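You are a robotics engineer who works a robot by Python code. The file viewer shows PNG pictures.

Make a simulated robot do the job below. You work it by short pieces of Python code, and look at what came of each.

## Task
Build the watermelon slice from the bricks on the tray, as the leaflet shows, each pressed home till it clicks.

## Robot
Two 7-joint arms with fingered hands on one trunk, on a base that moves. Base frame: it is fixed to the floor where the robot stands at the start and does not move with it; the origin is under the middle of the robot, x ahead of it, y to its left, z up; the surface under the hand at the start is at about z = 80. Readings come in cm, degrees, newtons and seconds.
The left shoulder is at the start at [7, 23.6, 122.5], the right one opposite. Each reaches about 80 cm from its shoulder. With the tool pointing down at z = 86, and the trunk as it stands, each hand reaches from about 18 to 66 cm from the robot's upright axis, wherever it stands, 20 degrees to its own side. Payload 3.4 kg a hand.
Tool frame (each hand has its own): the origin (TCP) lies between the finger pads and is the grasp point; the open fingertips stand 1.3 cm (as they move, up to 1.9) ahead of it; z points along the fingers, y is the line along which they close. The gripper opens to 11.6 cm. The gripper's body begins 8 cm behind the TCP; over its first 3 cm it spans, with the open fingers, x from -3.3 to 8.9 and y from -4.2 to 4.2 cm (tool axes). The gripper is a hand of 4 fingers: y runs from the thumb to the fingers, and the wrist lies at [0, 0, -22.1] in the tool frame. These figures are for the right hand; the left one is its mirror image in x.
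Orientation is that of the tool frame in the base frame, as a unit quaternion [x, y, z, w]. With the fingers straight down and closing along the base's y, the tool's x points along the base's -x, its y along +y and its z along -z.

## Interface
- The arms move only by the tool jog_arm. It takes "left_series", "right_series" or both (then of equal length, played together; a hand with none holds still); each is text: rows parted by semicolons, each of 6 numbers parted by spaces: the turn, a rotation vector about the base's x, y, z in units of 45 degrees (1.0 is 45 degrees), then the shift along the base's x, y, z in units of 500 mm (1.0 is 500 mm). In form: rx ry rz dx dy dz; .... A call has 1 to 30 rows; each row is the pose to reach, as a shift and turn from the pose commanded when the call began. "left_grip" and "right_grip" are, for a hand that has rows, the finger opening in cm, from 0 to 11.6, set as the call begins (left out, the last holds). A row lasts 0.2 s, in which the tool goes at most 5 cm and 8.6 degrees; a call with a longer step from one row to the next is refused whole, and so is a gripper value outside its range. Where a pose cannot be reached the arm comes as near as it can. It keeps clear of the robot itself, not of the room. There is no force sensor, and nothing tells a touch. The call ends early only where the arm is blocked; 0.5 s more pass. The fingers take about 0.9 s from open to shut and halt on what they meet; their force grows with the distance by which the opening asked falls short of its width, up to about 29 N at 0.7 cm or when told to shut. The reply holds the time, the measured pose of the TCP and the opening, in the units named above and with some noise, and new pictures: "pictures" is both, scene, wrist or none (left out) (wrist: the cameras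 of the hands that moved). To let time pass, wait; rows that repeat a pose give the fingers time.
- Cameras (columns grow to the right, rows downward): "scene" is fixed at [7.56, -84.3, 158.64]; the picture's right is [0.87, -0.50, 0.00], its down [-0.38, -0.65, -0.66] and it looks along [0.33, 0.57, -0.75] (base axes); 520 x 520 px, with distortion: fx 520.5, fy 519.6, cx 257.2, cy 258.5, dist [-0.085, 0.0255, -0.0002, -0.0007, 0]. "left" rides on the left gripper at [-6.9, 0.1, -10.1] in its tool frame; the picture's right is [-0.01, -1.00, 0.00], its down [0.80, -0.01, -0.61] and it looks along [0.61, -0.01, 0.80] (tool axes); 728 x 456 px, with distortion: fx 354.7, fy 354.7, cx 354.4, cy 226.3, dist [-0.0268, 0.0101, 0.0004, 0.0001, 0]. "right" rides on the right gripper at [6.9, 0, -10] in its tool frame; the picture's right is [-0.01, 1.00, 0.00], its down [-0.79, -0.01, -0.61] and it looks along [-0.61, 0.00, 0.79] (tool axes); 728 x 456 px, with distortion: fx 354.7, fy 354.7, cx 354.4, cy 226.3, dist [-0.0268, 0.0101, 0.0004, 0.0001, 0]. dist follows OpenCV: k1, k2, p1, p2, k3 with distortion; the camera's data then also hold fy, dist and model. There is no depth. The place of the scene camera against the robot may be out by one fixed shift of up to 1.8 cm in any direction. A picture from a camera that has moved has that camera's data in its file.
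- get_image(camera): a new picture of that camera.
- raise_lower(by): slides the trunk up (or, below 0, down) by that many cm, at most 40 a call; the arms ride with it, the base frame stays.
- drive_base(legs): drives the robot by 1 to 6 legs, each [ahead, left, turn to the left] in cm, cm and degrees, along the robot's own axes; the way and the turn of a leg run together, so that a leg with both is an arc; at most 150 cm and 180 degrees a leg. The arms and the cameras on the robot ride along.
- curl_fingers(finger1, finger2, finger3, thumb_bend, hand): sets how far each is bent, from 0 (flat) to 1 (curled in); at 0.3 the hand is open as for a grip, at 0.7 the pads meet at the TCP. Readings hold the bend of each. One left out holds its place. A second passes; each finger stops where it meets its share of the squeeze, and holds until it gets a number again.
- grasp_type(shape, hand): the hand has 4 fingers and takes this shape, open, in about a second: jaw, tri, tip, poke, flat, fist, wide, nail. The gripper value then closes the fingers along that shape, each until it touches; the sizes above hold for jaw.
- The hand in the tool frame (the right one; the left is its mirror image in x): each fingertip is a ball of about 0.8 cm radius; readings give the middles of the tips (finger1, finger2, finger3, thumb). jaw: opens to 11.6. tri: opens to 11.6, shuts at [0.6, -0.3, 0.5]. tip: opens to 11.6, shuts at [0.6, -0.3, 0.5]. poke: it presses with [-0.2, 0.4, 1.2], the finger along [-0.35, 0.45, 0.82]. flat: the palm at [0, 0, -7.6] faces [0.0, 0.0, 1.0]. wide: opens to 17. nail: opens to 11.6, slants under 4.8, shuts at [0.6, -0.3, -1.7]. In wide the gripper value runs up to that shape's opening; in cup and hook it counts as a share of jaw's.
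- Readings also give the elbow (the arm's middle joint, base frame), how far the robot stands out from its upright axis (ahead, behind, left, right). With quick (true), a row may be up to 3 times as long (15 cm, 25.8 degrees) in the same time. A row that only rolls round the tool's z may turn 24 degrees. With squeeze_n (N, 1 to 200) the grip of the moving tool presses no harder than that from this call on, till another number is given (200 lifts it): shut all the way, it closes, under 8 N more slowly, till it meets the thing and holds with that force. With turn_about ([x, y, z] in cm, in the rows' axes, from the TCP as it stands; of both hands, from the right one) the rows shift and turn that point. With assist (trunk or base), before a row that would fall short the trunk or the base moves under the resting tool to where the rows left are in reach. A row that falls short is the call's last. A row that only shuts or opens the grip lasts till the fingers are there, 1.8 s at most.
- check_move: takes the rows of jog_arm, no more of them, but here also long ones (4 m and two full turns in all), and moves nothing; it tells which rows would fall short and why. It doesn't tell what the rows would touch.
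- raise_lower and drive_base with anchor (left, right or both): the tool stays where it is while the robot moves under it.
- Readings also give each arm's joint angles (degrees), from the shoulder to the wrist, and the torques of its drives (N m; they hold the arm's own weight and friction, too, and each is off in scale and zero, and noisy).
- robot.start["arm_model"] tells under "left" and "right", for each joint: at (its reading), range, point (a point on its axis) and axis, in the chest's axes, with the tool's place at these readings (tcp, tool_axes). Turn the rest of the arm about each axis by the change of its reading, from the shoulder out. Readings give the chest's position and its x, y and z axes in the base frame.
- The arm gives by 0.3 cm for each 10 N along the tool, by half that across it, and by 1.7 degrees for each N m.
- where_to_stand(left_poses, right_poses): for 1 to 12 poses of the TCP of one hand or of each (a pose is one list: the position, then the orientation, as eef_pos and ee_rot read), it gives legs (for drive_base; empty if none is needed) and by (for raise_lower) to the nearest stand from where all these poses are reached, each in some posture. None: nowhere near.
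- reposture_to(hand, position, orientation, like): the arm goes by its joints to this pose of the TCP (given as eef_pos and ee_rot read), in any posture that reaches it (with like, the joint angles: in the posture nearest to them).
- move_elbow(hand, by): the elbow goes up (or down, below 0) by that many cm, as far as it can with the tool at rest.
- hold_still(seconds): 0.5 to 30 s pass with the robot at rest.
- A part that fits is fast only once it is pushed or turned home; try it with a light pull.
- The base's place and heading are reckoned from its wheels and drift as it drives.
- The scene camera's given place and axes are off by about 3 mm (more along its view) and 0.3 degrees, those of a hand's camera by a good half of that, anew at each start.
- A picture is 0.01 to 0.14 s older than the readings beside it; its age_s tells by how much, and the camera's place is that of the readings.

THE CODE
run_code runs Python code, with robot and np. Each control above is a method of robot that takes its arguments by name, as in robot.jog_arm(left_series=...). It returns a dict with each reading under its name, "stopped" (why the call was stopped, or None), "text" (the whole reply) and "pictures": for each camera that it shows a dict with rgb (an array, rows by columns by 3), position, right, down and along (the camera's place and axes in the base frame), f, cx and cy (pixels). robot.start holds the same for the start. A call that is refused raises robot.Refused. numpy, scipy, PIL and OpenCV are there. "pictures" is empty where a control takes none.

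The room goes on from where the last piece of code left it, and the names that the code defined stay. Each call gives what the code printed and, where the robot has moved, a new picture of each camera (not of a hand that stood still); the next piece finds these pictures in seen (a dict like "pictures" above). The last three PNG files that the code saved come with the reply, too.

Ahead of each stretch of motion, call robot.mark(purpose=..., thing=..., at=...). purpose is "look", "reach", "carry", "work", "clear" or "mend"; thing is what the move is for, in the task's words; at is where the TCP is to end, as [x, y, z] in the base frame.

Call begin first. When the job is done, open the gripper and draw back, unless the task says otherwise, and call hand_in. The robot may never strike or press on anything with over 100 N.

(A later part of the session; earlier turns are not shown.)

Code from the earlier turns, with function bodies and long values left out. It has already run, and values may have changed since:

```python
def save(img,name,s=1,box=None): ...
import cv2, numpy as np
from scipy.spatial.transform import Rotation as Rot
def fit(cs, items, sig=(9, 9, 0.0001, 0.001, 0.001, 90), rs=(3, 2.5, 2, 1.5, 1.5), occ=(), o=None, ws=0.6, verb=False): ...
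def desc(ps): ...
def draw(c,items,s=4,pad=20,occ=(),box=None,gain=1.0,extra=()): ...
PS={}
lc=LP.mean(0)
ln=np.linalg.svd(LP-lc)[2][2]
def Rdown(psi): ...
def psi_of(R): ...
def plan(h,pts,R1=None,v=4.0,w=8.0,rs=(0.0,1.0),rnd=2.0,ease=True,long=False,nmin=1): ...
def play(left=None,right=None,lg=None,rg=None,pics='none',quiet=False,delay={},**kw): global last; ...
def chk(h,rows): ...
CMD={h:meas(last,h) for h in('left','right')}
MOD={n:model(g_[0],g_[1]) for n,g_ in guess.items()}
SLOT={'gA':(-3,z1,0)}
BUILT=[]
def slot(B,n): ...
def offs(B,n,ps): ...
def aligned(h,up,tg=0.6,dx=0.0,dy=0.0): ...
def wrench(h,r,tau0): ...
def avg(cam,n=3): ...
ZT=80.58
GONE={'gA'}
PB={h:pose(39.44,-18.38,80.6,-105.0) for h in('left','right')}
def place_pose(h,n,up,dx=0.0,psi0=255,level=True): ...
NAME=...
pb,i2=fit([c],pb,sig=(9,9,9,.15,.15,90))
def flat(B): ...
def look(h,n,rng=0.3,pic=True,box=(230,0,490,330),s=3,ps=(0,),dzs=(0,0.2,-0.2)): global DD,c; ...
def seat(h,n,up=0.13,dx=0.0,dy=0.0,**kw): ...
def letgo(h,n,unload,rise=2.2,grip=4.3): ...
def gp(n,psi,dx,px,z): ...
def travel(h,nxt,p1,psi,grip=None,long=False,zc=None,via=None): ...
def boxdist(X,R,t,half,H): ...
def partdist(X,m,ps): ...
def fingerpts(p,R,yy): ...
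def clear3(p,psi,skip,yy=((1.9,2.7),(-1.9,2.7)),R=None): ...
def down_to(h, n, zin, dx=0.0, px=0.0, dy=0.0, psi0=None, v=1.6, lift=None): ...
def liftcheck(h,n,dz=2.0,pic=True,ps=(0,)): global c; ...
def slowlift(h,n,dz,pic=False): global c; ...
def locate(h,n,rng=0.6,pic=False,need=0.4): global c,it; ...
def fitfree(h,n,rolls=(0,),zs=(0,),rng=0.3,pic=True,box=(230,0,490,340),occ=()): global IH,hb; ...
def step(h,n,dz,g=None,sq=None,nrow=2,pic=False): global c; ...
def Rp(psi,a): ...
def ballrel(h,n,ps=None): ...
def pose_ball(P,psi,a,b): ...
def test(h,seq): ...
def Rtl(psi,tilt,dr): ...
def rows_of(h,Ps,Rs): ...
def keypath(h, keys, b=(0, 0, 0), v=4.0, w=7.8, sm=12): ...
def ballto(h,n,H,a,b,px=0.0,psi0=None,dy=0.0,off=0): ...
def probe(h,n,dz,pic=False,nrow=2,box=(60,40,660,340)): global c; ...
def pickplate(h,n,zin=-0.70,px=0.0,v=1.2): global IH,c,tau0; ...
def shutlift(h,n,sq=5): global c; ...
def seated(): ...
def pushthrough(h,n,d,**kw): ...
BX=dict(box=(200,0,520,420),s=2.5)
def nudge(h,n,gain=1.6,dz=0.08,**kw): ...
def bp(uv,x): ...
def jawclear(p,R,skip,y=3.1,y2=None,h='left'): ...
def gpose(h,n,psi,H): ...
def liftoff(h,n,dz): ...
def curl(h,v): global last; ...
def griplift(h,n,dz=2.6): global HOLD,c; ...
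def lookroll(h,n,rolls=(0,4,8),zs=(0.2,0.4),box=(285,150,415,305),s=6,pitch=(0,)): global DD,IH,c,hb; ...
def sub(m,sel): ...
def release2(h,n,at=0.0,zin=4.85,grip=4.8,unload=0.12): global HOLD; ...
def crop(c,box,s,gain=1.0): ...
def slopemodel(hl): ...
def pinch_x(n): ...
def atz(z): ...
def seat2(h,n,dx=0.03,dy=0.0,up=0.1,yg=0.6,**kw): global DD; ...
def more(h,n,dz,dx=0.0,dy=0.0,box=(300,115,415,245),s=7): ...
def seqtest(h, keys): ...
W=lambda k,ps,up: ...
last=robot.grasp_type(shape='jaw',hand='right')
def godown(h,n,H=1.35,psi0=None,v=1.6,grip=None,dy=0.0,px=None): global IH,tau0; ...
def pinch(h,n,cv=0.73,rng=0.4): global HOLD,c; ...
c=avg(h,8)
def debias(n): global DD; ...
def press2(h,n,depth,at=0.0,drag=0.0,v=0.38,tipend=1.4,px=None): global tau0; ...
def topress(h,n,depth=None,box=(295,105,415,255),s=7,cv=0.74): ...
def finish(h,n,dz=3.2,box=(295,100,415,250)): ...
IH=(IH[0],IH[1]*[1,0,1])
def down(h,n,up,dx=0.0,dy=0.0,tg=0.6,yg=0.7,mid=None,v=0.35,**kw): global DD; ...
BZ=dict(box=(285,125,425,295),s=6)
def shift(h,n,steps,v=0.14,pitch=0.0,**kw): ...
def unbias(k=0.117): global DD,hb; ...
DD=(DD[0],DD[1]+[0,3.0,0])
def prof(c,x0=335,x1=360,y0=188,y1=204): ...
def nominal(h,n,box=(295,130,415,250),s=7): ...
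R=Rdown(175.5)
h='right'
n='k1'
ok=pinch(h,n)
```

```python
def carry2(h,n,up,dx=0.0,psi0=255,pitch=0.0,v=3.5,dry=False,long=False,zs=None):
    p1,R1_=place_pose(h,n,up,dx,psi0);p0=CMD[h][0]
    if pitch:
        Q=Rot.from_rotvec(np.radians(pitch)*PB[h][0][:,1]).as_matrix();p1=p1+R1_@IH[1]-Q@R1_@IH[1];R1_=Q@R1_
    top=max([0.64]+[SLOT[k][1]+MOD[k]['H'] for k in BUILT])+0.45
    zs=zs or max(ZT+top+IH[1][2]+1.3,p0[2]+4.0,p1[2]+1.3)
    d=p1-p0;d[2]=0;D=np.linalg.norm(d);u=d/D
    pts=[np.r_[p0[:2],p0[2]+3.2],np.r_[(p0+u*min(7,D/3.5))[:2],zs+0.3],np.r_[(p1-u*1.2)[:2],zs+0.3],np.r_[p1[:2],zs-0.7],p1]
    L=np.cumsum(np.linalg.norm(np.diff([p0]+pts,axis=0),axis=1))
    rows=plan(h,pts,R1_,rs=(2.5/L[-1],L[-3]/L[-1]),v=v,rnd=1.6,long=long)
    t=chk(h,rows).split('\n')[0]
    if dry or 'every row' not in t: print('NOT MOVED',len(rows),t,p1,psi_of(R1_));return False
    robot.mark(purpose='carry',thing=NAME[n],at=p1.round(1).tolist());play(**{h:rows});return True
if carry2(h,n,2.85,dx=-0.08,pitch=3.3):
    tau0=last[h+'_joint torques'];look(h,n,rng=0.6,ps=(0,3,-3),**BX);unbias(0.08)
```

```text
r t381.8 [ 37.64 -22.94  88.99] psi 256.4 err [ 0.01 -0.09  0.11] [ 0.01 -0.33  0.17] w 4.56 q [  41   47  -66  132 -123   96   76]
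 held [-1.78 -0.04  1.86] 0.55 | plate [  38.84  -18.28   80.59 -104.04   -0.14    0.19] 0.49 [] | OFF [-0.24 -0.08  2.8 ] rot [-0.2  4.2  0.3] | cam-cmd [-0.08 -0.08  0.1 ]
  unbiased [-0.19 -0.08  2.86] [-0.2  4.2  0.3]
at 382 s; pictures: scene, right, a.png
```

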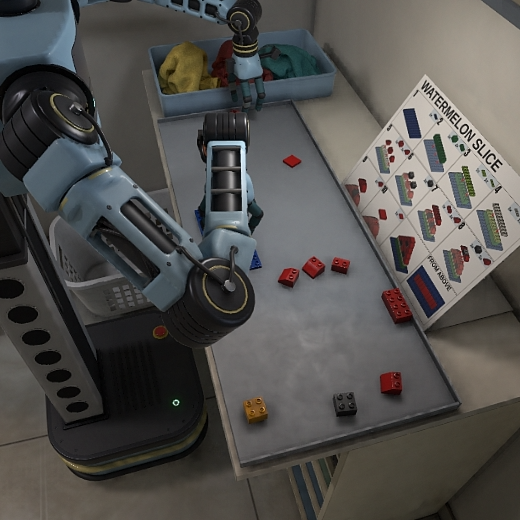

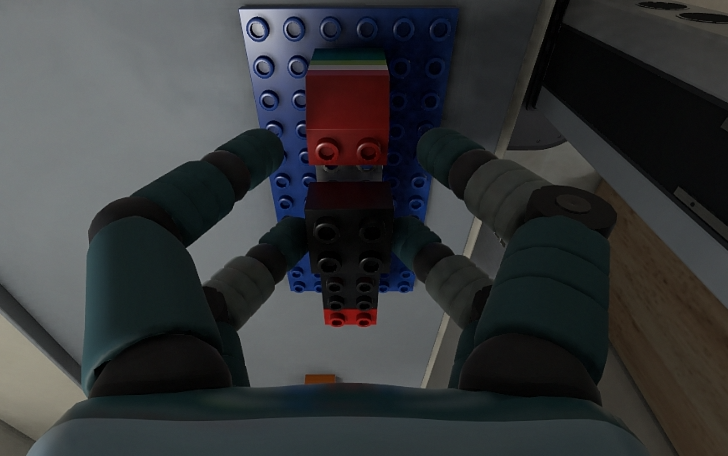

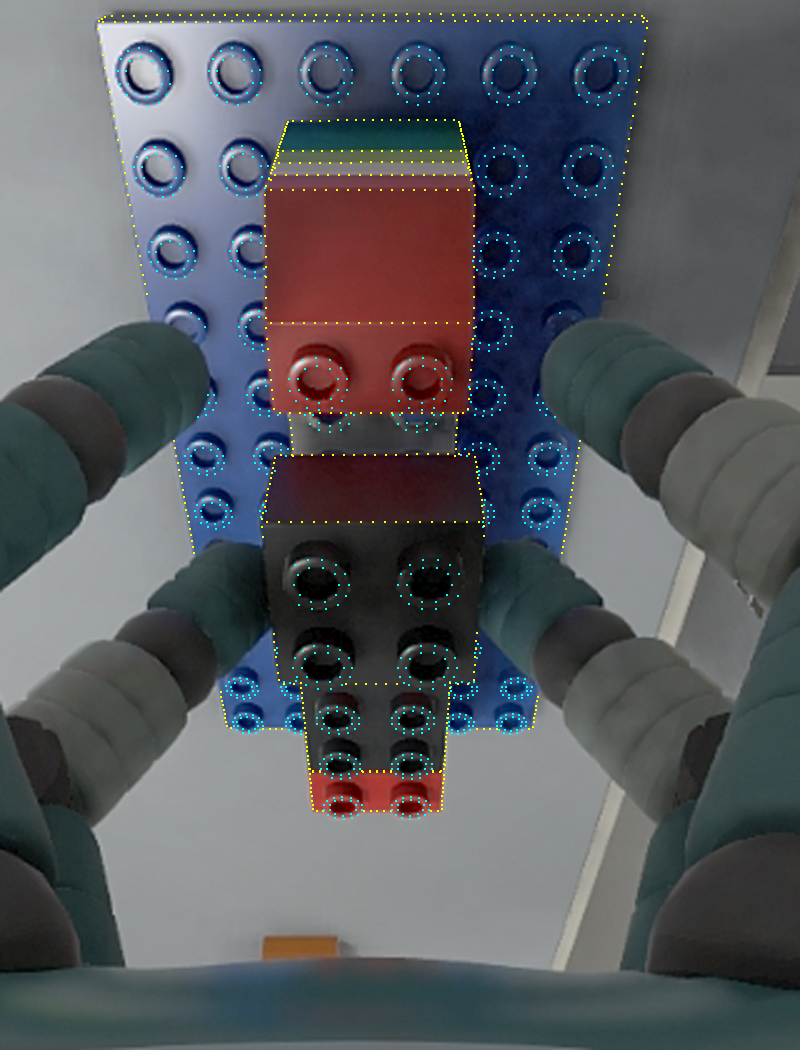

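```python
d=np.array([-0.05,0,1.96])-DD[0]
shift(h,n,[d*[1,1,0.45],d],v=0.25,ps=(0,3,-3),**BZ);unbias(0.08)
```

```text
r t383.8 [ 37.68 -23.1   88.14] psi 256.4 err [ 0.01 -0.09  0.16] [ 0.01 -0.33  0.17] w 4.56 q [  40   48  -67  131 -124   95   75]
 held [-1.77 -0.05  1.87] 0.57 | plate [  38.9   -18.17   80.45 -104.08   -0.21    0.1 ] 0.48 [(0.31, [0.17, 0.0, -0.02])] | OFF [ 0.01 -0.03  1.96] rot [0.2 3.9 0.3] | cam-cmd [-0.08 -0.05  0.04]
 F [ 0.8 -0.   0.1]
  unbiased [ 0.06 -0.04  2.02] [0.2 3.9 0.3]
at 384 s; pictures: scene, right, a.png
```

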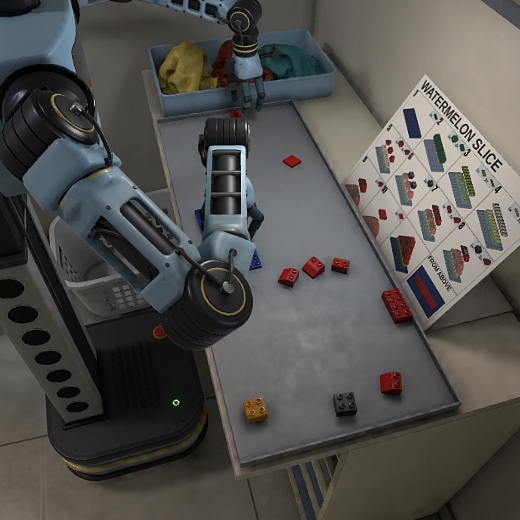

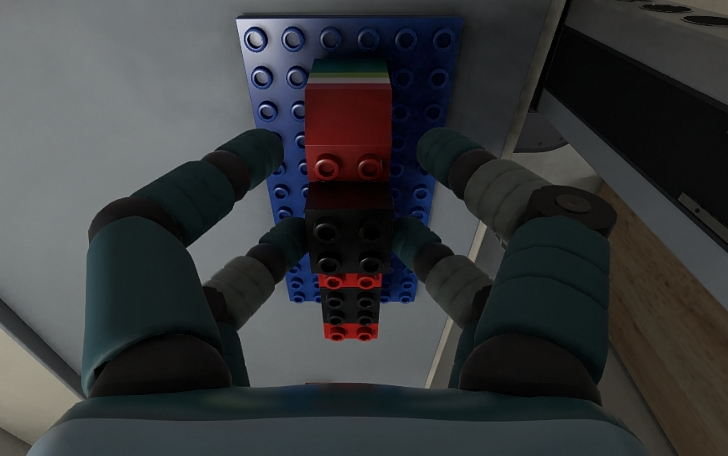

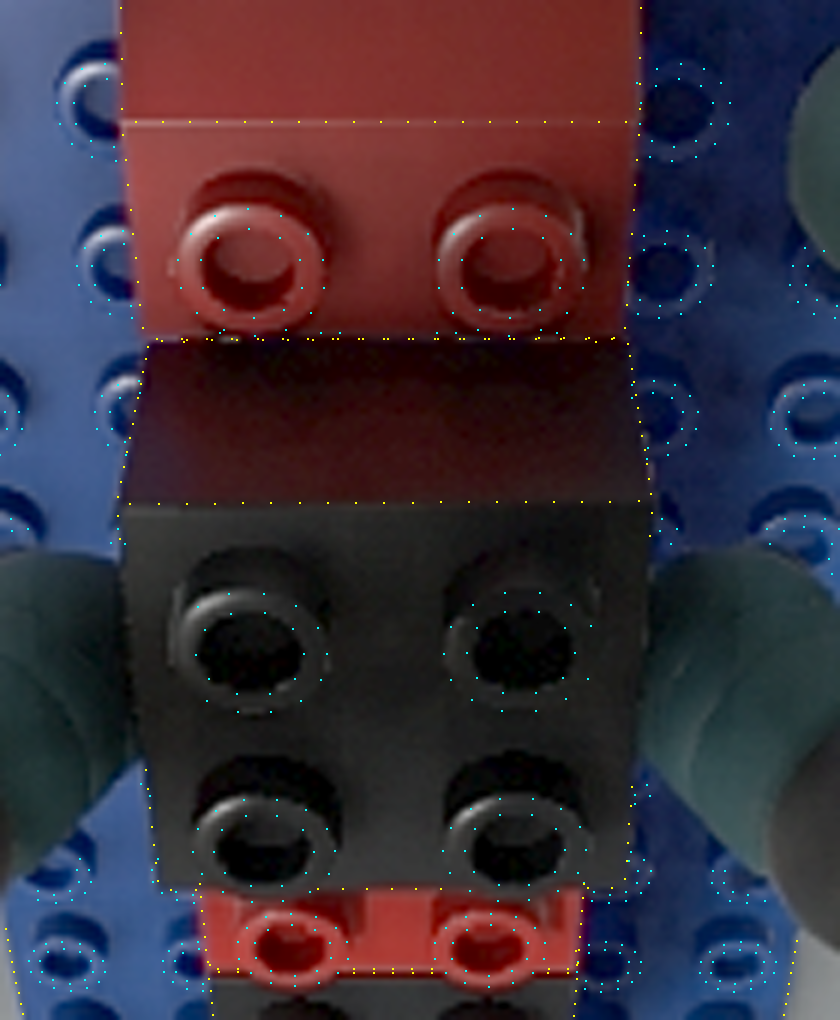

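```python
def steps(h,n,S,k=0.08,**kw):
    play(**{h:np.array([np.r_[0,0,0,PB[h][0]@np.array(s,float)/50] for s in S])});look(h,n,ps=(0,3,-3),**kw);unbias(k);print(' F',wrench(h,last,tau0)[0])
steps(h,n,[(-0.06,0.02,0),(-0.06,0.03,-0.05),(-0.06,0.03,-0.14),(-0.04,0.03,-0.24)],**BZ)
```

```text
r t384.9 [ 37.66 -23.06  87.66] psi 256.4 err [-0.05 -0.08 -0.08] [ 0.01 -0.33  0.17] w 4.56 q [  40   47  -67  131 -124   95   75]
 held [-1.72 -0.06  1.83] 0.55 | plate [  38.94  -18.07   80.56 -104.09   -0.21    0.23] 0.5 [] | OFF [-0.03  0.07  1.73] rot [ 0.  -2.4 -0.1] | cam-cmd [0.01 0.09 0.12]
  unbiased [0.02 0.07 1.79] [ 0.  -2.4 -0.1]
 F [ 0.5 -0.2  2.5]
at 385 s; pictures: scene, a.png
```

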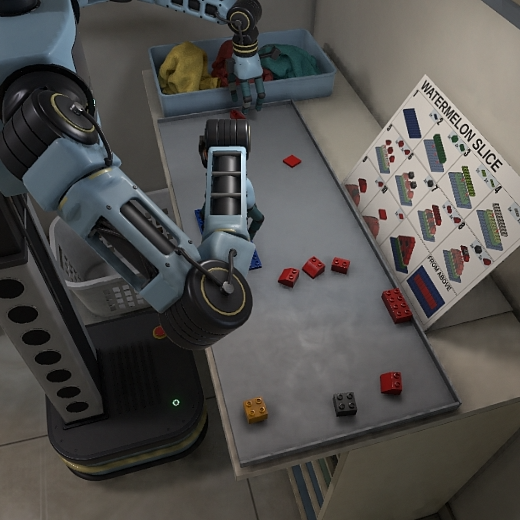

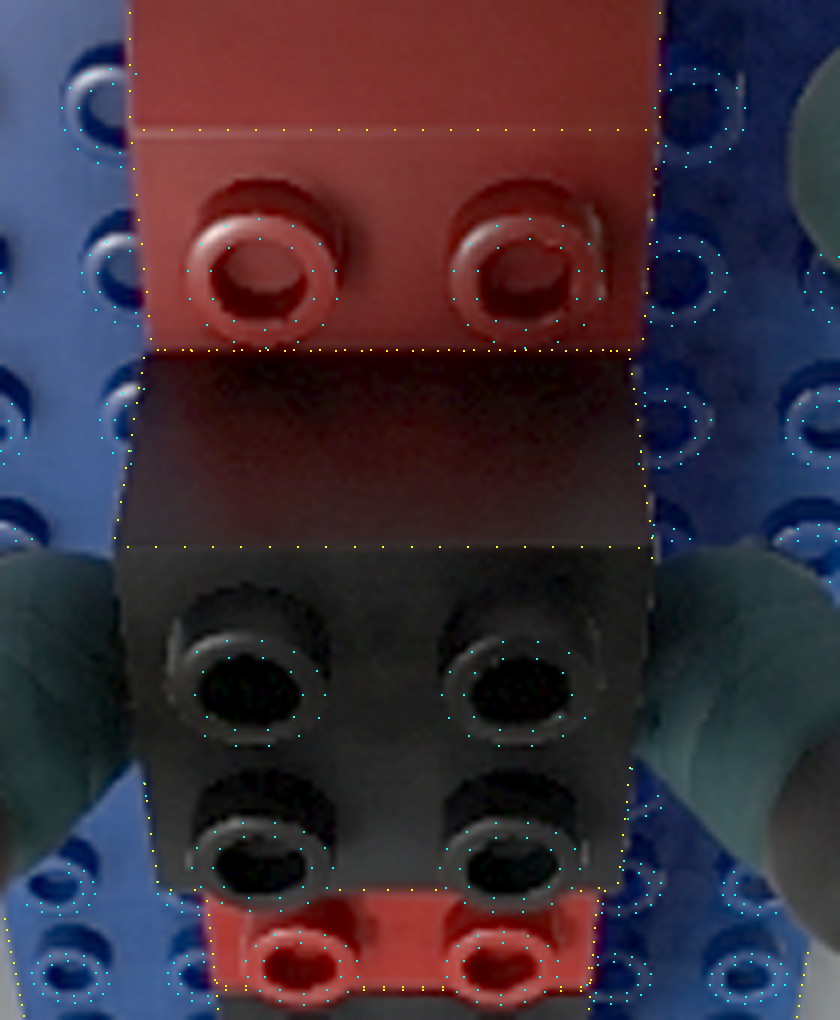

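```python
robot.mark(purpose='mend',thing=NAME[n],at=(CMD[h][0]+[0,0,0.3]).round(1).tolist())
steps(h,n,[(0,0,0.18),(-0.03,-0.03,0.32),(-0.05,-0.05,0.32)],k=0.14,**BZ)
```

```text
r t385.8 [ 37.79 -23.08  88.22] psi 256.4 err [ 0.12 -0.16  0.16] [ 0.01 -0.33  0.17] w 4.56 q [  40   47  -66  131 -124   95   75]
 held [-1.79 -0.06  1.89] 0.56 | plate [  39.05  -18.2    80.59 -104.11   -0.21    0.18] 0.49 [] | OFF [-0.05  0.02  1.95] rot [ 0.1  2.8 -0. ] | cam-cmd [ 0.11 -0.14  0.11]
  unbiased [0.04 0.01 2.06] [ 0.1  2.8 -0. ]
 F [ 0.2  0.  -1.5]
at 386 s; pictures: scene, a.png
```

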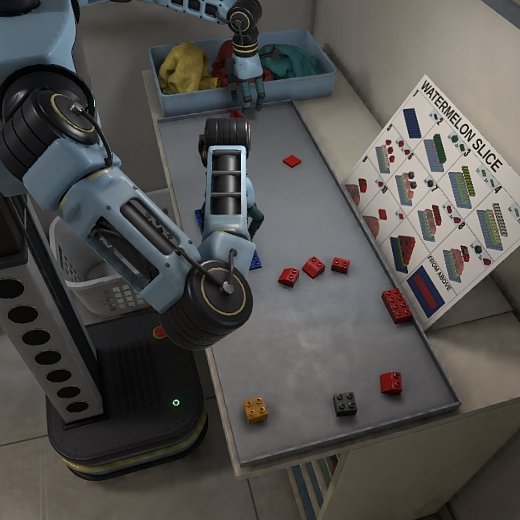

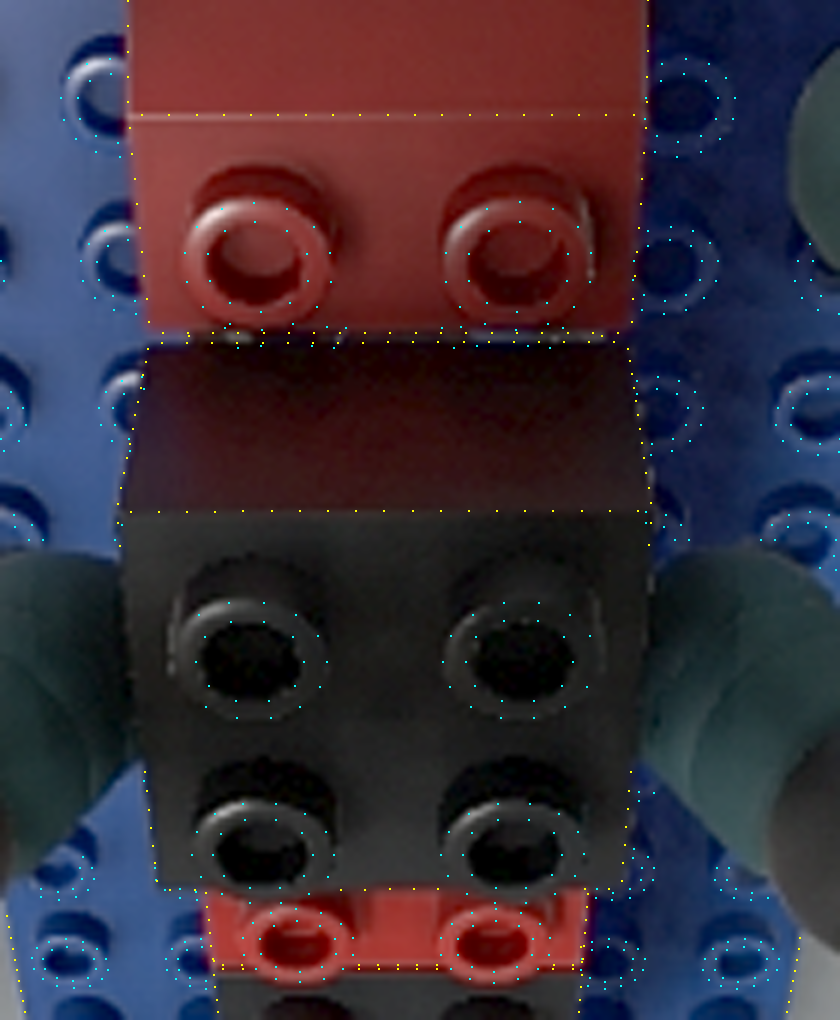

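```python
robot.mark(purpose='carry',thing=NAME[n],at=(CMD[h][0]-[0,0,1.8]).round(1).tolist())
steps(h,n,[(-0.07,0,-0.02)],k=0.14,**BZ)
if -0.05<DD[0][0]<0.015: steps(h,n,[(0,0,-0.12),(0.01,0,-0.26),(0.02,0,-0.42)],k=0.14,**BZ)
```

```text
r t386.0 [ 37.8  -23.08  88.23] psi 256.4 err [ 0.11 -0.23  0.19] [ 0.01 -0.33  0.17] w 4.56 q [  40   47  -66  131 -124   95   75]
 held [-1.79 -0.05  1.88] 0.56 | plate [  39.06  -18.2    80.59 -104.11   -0.25    0.19] 0.49 [] | OFF [-0.05  0.02  1.97] rot [0.  2.9 0.1] | cam-cmd [ 0.1  -0.21  0.14]
  unbiased [0.04 0.02 2.07] [0.  2.9 0.1]
 F [-0.3 -0.8 -0.3]
at 386 s; pictures: scene, a.png
```

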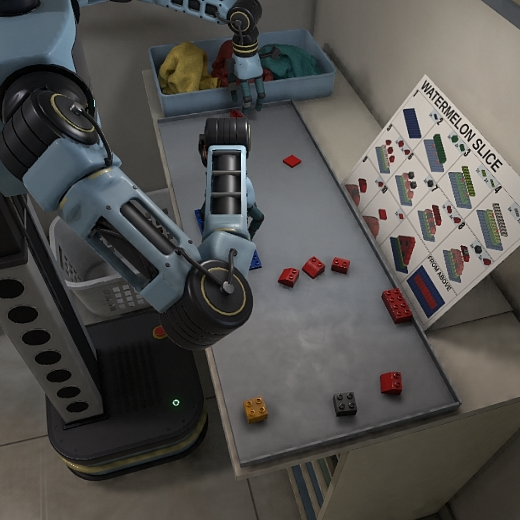

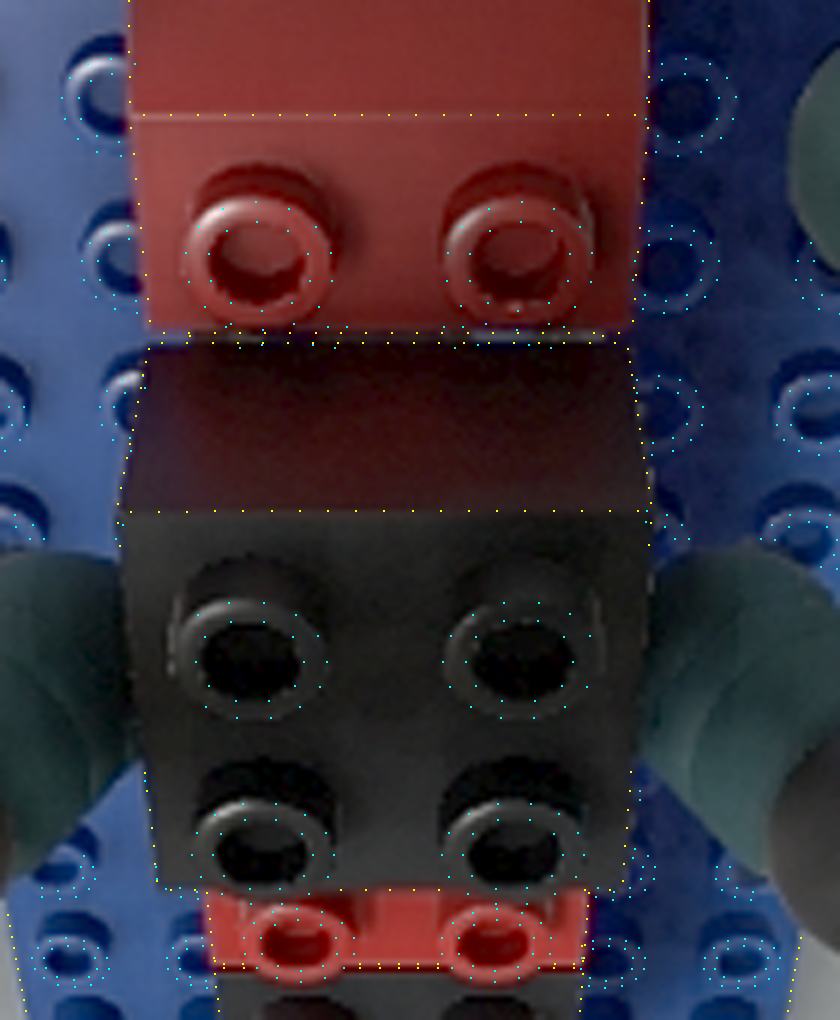

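```python
last=robot.hold_still(seconds=0.5);look(h,n,ps=(0,3,-3),**BZ);unbias(0.14)
if -0.05<DD[0][0]<0.015: steps(h,n,[(0,0,-0.12),(0.01,0,-0.26),(0.02,0,-0.42)],k=0.14,**BZ)
```

```text
held [-1.8  -0.05  1.89] 0.56 | plate [  39.05  -18.21   80.59 -104.11   -0.25    0.18] 0.49 [] | OFF [-0.07  0.03  1.95] rot [0.1 2.9 0. ] | cam-cmd [ 0.1  -0.21  0.14]
  unbiased [0.03 0.03 2.06] [0.1 2.9 0. ]
at 387 s; pictures: scene, a.png
```

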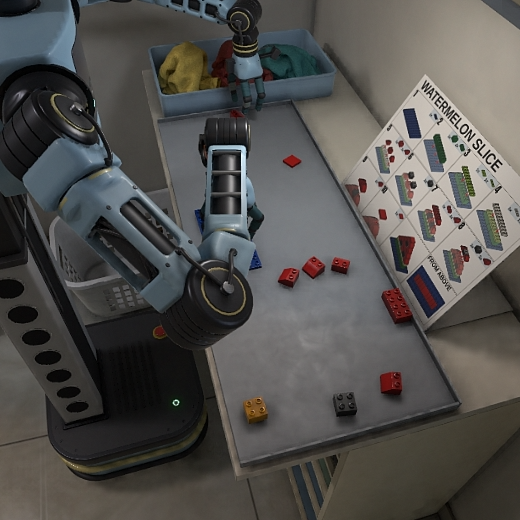

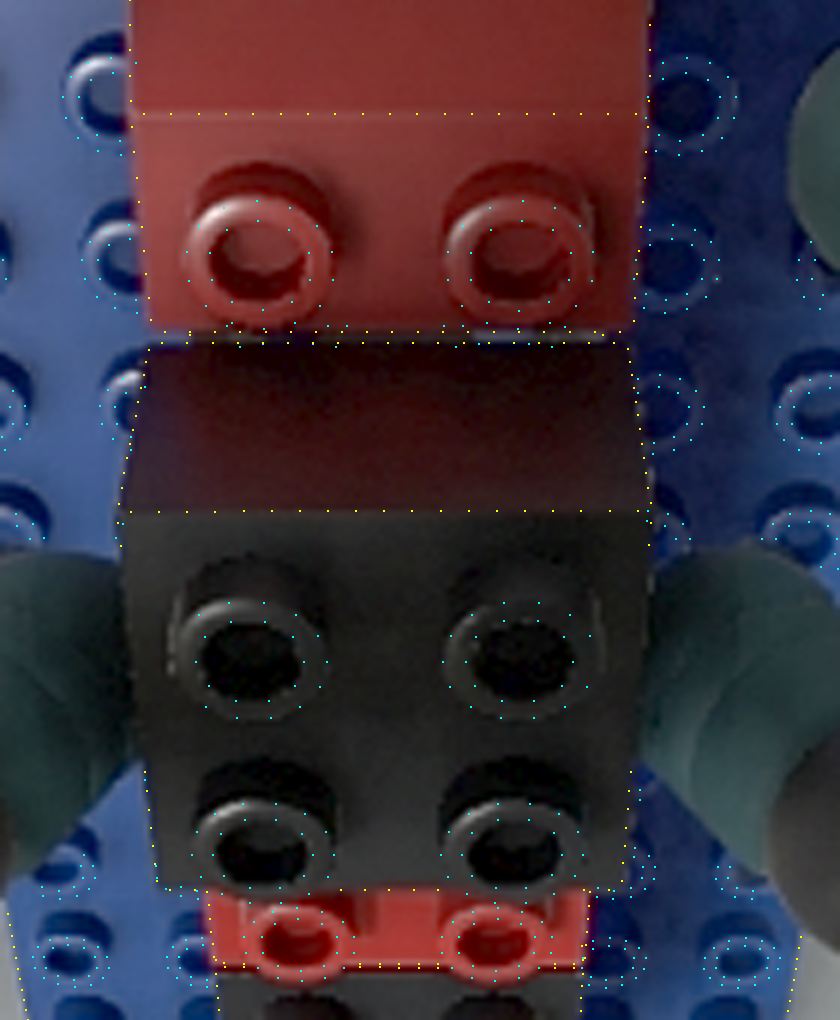

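```python
steps(h,n,[(-0.05,-0.01,0),(-0.05,-0.02,-0.08),(-0.05,-0.02,-0.17),(-0.05,-0.02,-0.17)],k=0.14,**BZ)
```

```text
r t387.5 [ 37.76 -22.91  87.89] psi 256.4 err [ 0.07 -0.11  0.02] [ 0.01 -0.33  0.17] w 4.56 q [  40   47  -67  131 -124   95   75]
 held [-1.74 -0.05  1.86] 0.59 | plate [  38.78  -18.23   80.62 -104.13   -0.24    0.16] 0.49 [] | OFF [-0.11 -0.02  1.8 ] rot [ 0.1  2.4 -0.1] | cam-cmd [-0.18 -0.18  0.16]
  unbiased [-0.01 -0.02  1.91] [ 0.1  2.4 -0.1]
 F [-0.4  0.1  0.4]
at 387 s; pictures: scene, a.png
```

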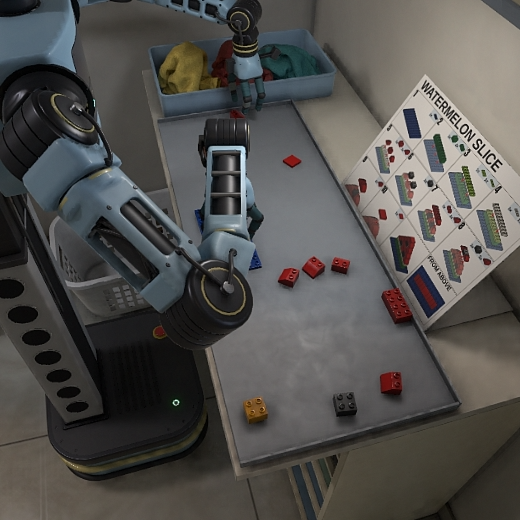

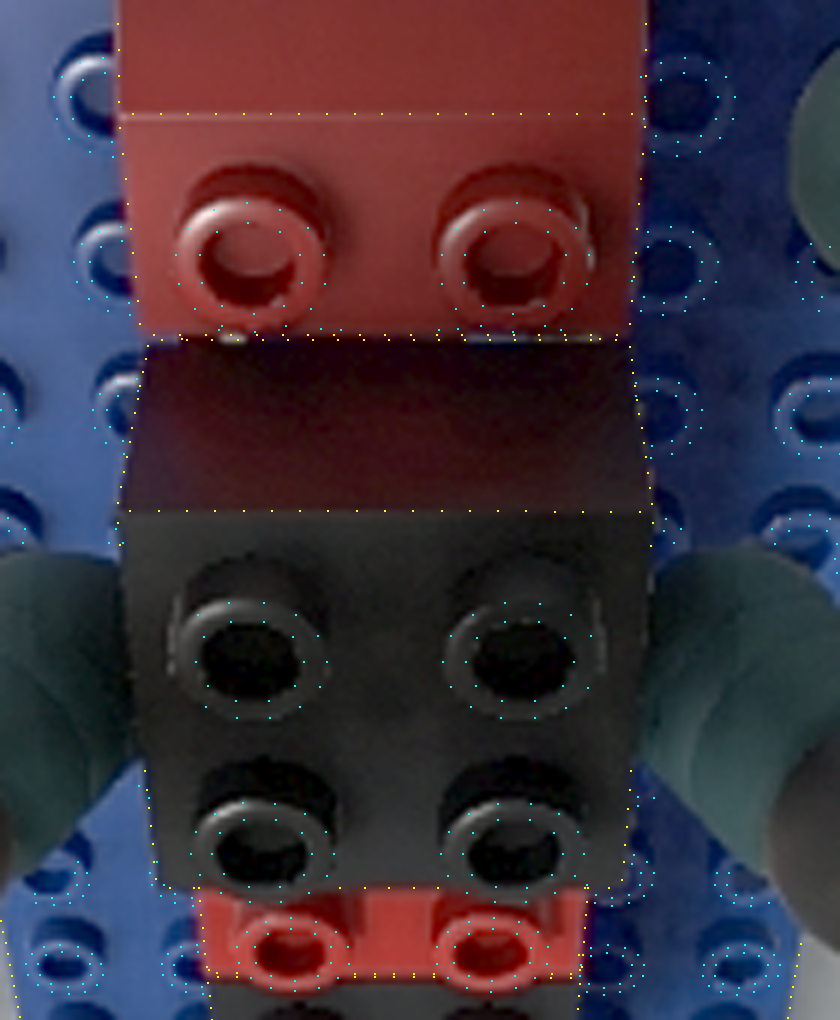

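```python
steps(h,n,[(0.03,0,-0.03),(0.04,0,-0.14),(0.04,0,-0.28),(0.03,0,-0.42)],k=0.14,**BZ)
```

```text
r t388.6 [ 37.68 -23.01  87.56] psi 256.4 err [ 0.   -0.18  0.11] [ 0.01 -0.33  0.17] w 4.56 q [  40   47  -67  131 -125   94   75]
 held [-1.77 -0.05  1.88] 0.55 | plate [  38.76  -18.15   80.64 -104.07   -0.16    0.18] 0.5 [] | OFF [-0.13  0.04  1.35] rot [0.1 2.7 0. ] | cam-cmd [-0.14 -0.1   0.16]
  unbiased [-0.04  0.04  1.46] [0.1 2.7 0. ]
 F [ 0.4 -0.3  0.1]
at 389 s; pictures: scene, right, a.png
```

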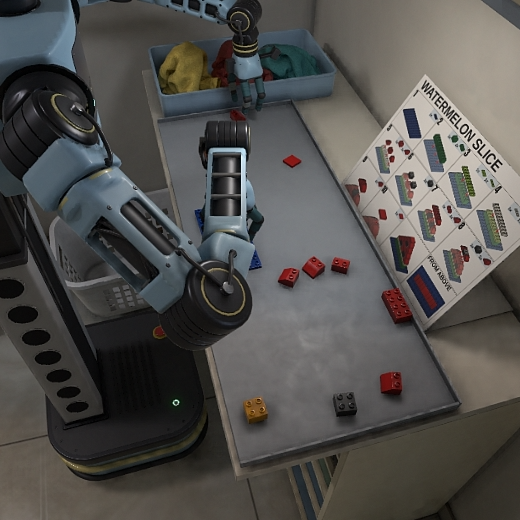

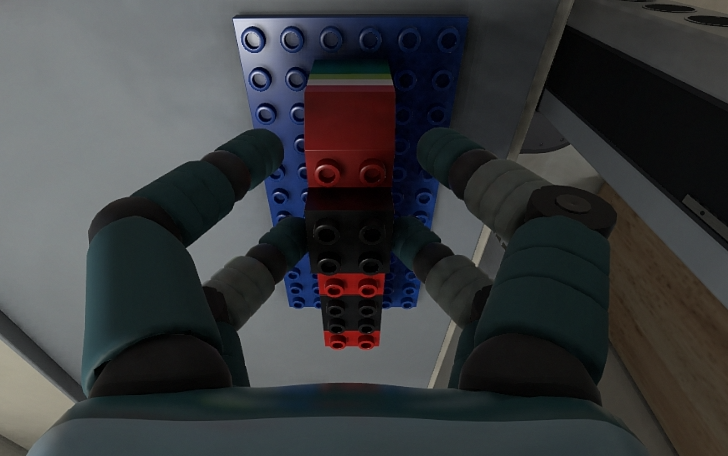

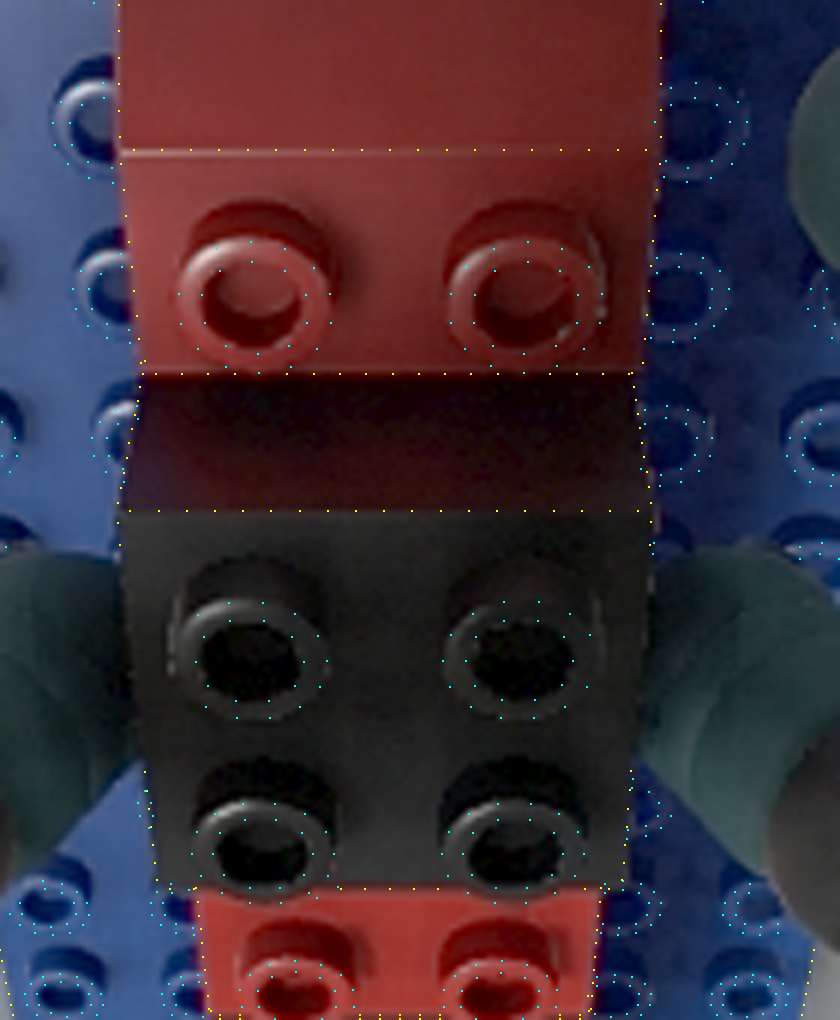

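```python
p1,R=aligned(h,1.15,tg=0.9,dx=0.0);p2,_=aligned(h,0.64,tg=0.9,dx=0.0)
play(**{h:plan(h,[p1,p2],R,v=0.22,w=1.4,ease=False,rnd=0.1,rs=(0,0.6))});look(h,n,ps=(0,3,-3),**BZ);unbias(0.14);print(wrench(h,last,tau0)[0])
if abs(DD[0][1])<0.15 and DD[0][2]>0.42:
    seat2(h,n,dx=0.0,dy=0.0,up=0.15,**BZ);a=atz(0.38)
```

```text
r t389.8 [ 37.6  -23.01  86.71] psi 256.4 err [-0.06 -0.22 -0.01] [ 0.26 -0.3   0.13] w 4.56 q [  40   45  -69  129 -126   96   75]
 held [-1.76 -0.04  1.86] 0.58 | plate [  38.85  -18.09   80.43 -104.12   -0.18    0.21] 0.5 [] | OFF [-0.04 -0.09  0.54] rot [-0.4  0.5  0.3] | cam-cmd [-0.13 -0.06 -0.07]
  unbiased [ 0.05 -0.09  0.65] [-0.4  0.5  0.3]
[ 0.3 -0.5  1.1]
r t390.5 [ 37.8  -22.95  86.48] psi 255.9 err [ 0.05 -0.19  0.26] [-0.38 -0.28 -0.14] w 4.56 q [  40   44  -70  128 -128   97   76]
 held [-1.66 -0.03  1.75] 0.6 | plate [  38.96  -18.17   80.63 -104.06   -0.2     0.2 ] 0.48 [(0.23, [0.06, -0.03, -0.4])] | OFF [-0.03 -0.    0.3 ] rot [-0.3 -1.3  0.3] | cam-cmd [-0.02 -0.07  0.3 ]
 F [-1.1 -3.   3.6] at contact height [0.021 0.003]
at 391 s; pictures: scene, right, a.png
```

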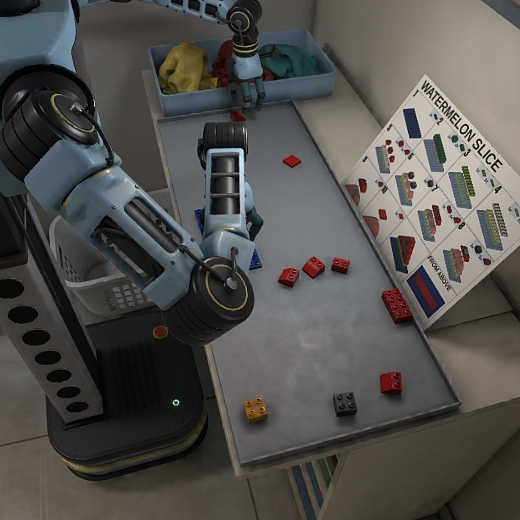

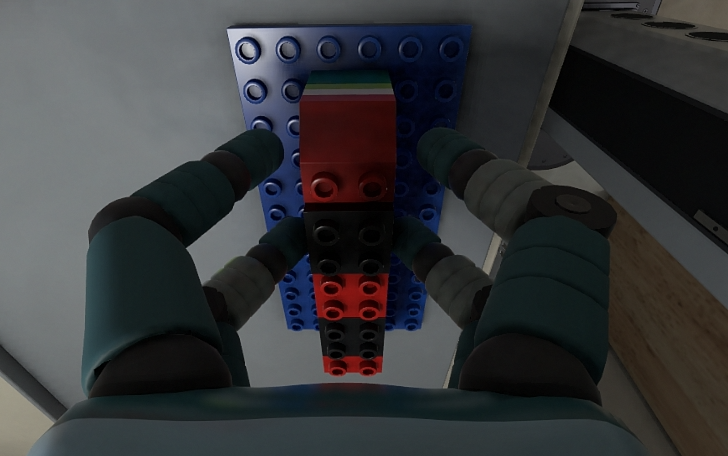

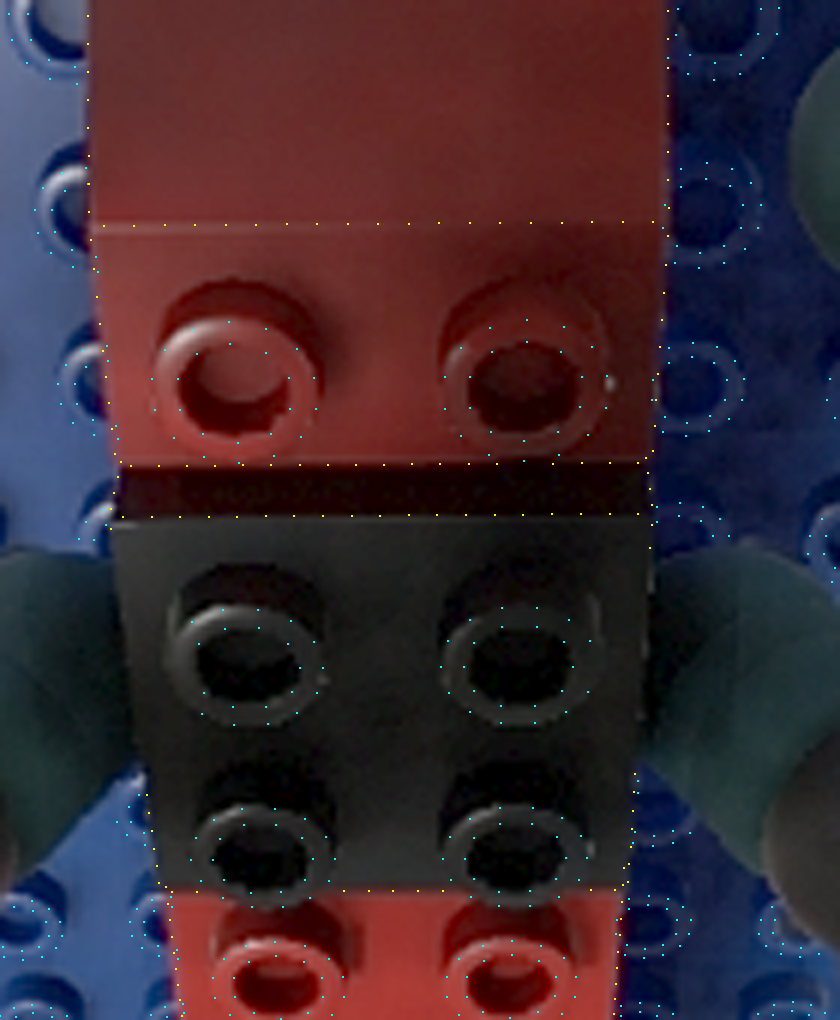

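```python
topress(h,n,depth=1.05);o=nominal(h,n)
```

```text
r t393.2 [ 37.81 -23.3   89.53] psi 255.9 err [ 0.11 -0.16  0.08] [-0.11 -0.23 -0.14] w 4.81 q [  43   45  -67  131 -123  101   77]
  curl 0.74 [[-1.97, 1.29, 0.34], [-1.91, -1.14, 0.29]] None
   0.65 [array([-0.15, -0.  ,  0.17]), array([-0.48, -0.35, -0.09])]
   0.64 [array([-0.16, -0.  ,  0.17]), array([-0.48, -0.31, -0.13])]
  in tool [-2.14  0.07  4.9 ] plate 0.49 cam-cmd [ 0.01  0.03 -0.01]
  before press [-0.026  0.007]
r t396.3 [ 37.55 -23.28  88.01] psi 255.9 err [-0.06 -0.05  0.91] [ 0.4  -0.7  -0.07] w 4.99 q [  41   46  -68  130 -125   98   76]
 F [ 0.6 -2.3 28.7] [[-1.87, 0.6, 0.07], [-1.87, -0.73, 0.1]] None
   0.56 [array([ 0.17,  0.02, -0.17]), array([ 0.24, -4.37, -0.3 ])]
   0.54 [array([ 0.2 ,  0.03, -0.16]), array([ 0.28, -4.78, -0.33])]
   0.54 [array([ 0.18,  0.03, -0.17]), array([ 0.31, -4.56, -0.31])]
  in tool [-1.93 -0.05  3.79] plate 0.48 cam-cmd [-0.15 -0.16  0.95]
 level fit [(0.51, array([-0.001,  0.003, -0.089])), (0.38, array([ 0.   , -0.003,  0.108]))]
at 396 s; pictures: scene, right, a.png, b.png
```

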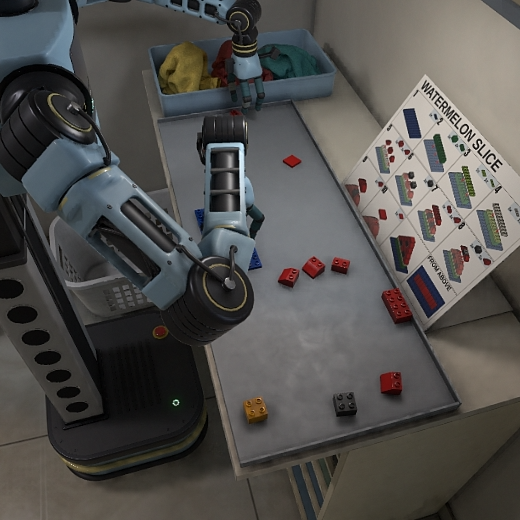

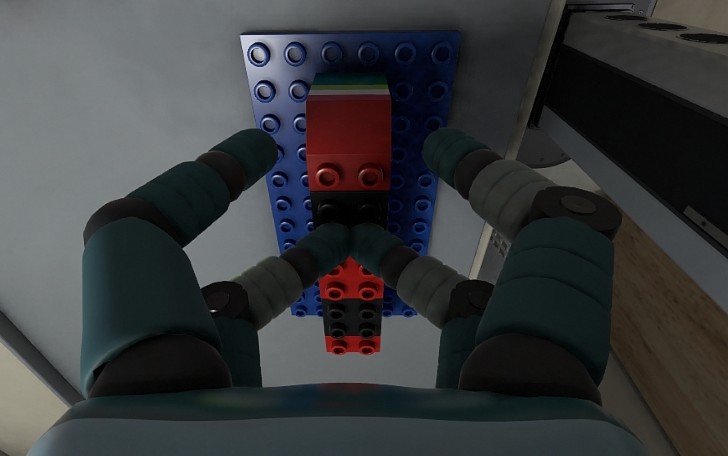

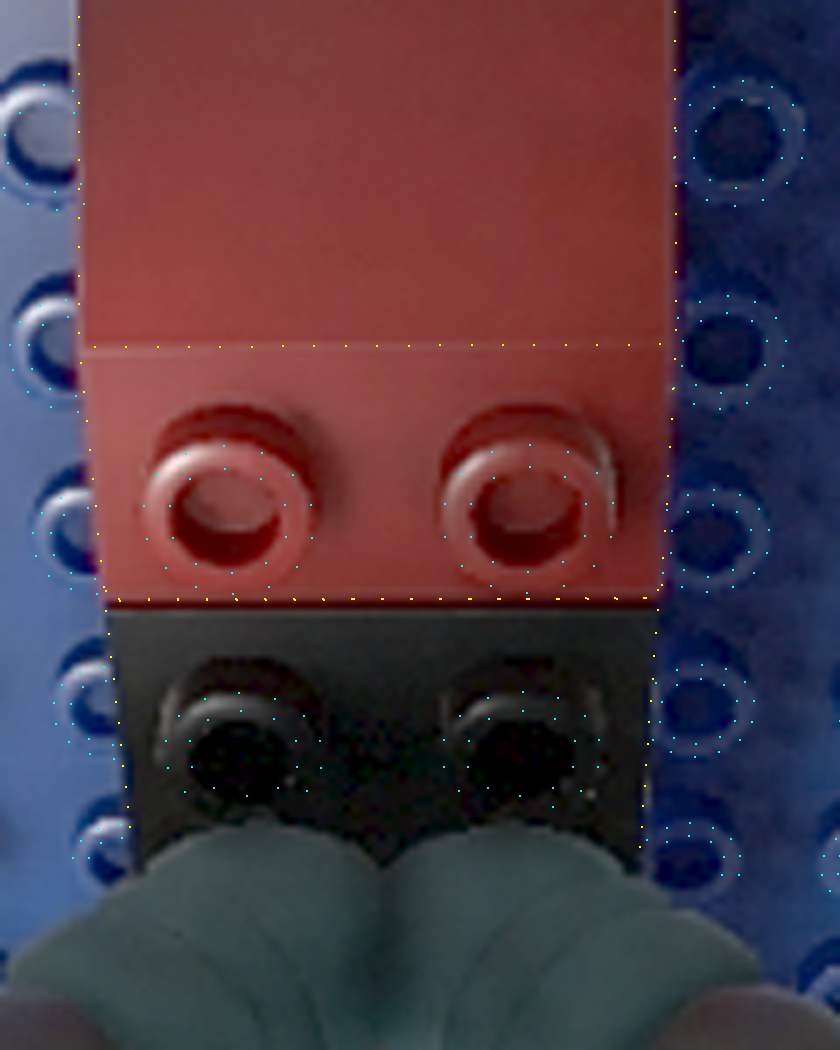

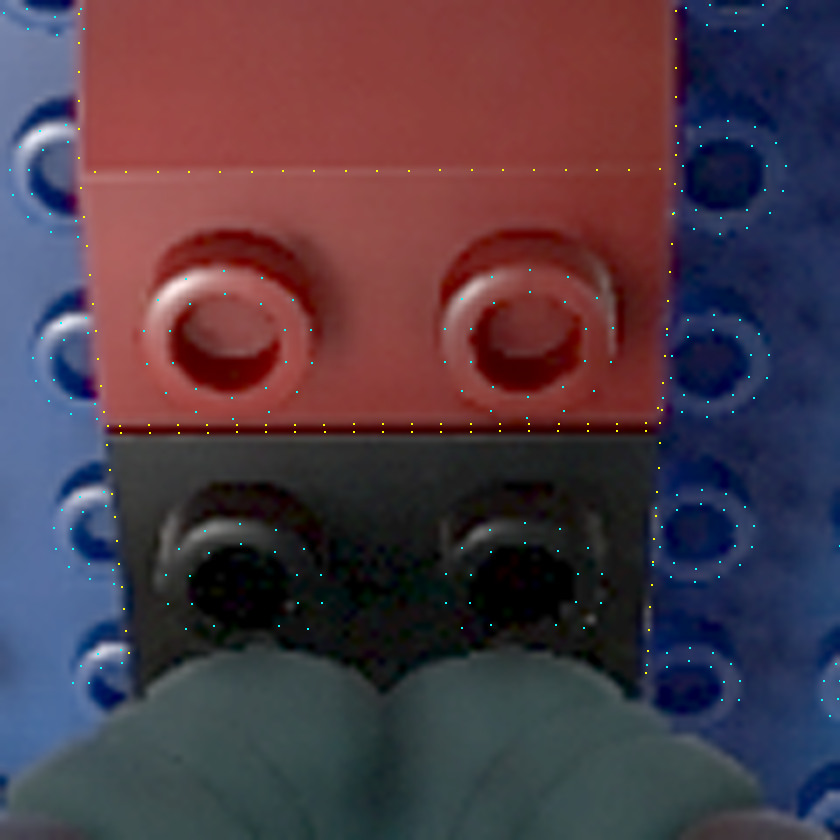

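```python
liftoff(h,n,3.2);lookroll(h,n,rolls=(0,),zs=(-0.05,),pitch=(0,),box=(295,100,415,250));o=nominal(h,n)
if o[0][1][2]<0.02: BUILT.append(n);GONE.add(n)
print(desc(PS['r4']))
for ps in(254.2,74.2):
    p=np.r_[PS['r4'][1][:2],ZT+1.85];print(ps,jawclear(p,Rdown(ps),'r4',y=3.0,h=h),seqtest(h,[(p+[0,0,5],ps),(p,ps)])[:150])
print(lc,ln)
cs=avg('scene',4);save(crop(cs,(350,240,470,420),6,1.2),'a.png')
```

```text
0.56 [array([ 0.06, -0.05,  0.06]), array([-1.59,  0.43,  0.35])]
  in tool [-2.12 -0.01  5.86] plate 0.51 cam-cmd [-0.07 -0.17  0.01]
 level fit [(0.57, array([ 0.002,  0.005, -0.066])), (0.58, array([ 0.002,  0.006, -0.064]))]
[  57.55  -50.38   80.58 -105.84   -0.     -0.  ]
254.2 [(4.5, 'leaflet'), (-0.8, 'leaflet'), (4.5, 'leaflet'), (-0.7, 'leaflet')] every row is in reach
right fingertips at the last pose, as now bent (base frame): [[53.9, -51.5, 81.9], [57.5, -48.5, 82.2], [58.8, -48.9, 82.3], [60
74.2 [(-0.7, 'leaflet'), (4.5, 'leaflet'), (-0.8, 'leaflet'), (4.5, 'leaflet')] every row is in reach
right fingertips at the last pose, as now bent (base frame): [[61.3, -49.6, 81.9], [57.6, -52.5, 82.2], [56.4, -52.2, 82.3], [55
[ 70.37633182 -36.11927845  91.14060976] [-0.83260921  0.22845952  0.50454748]
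at 397 s; pictures: scene, right, b.png, a.png
```

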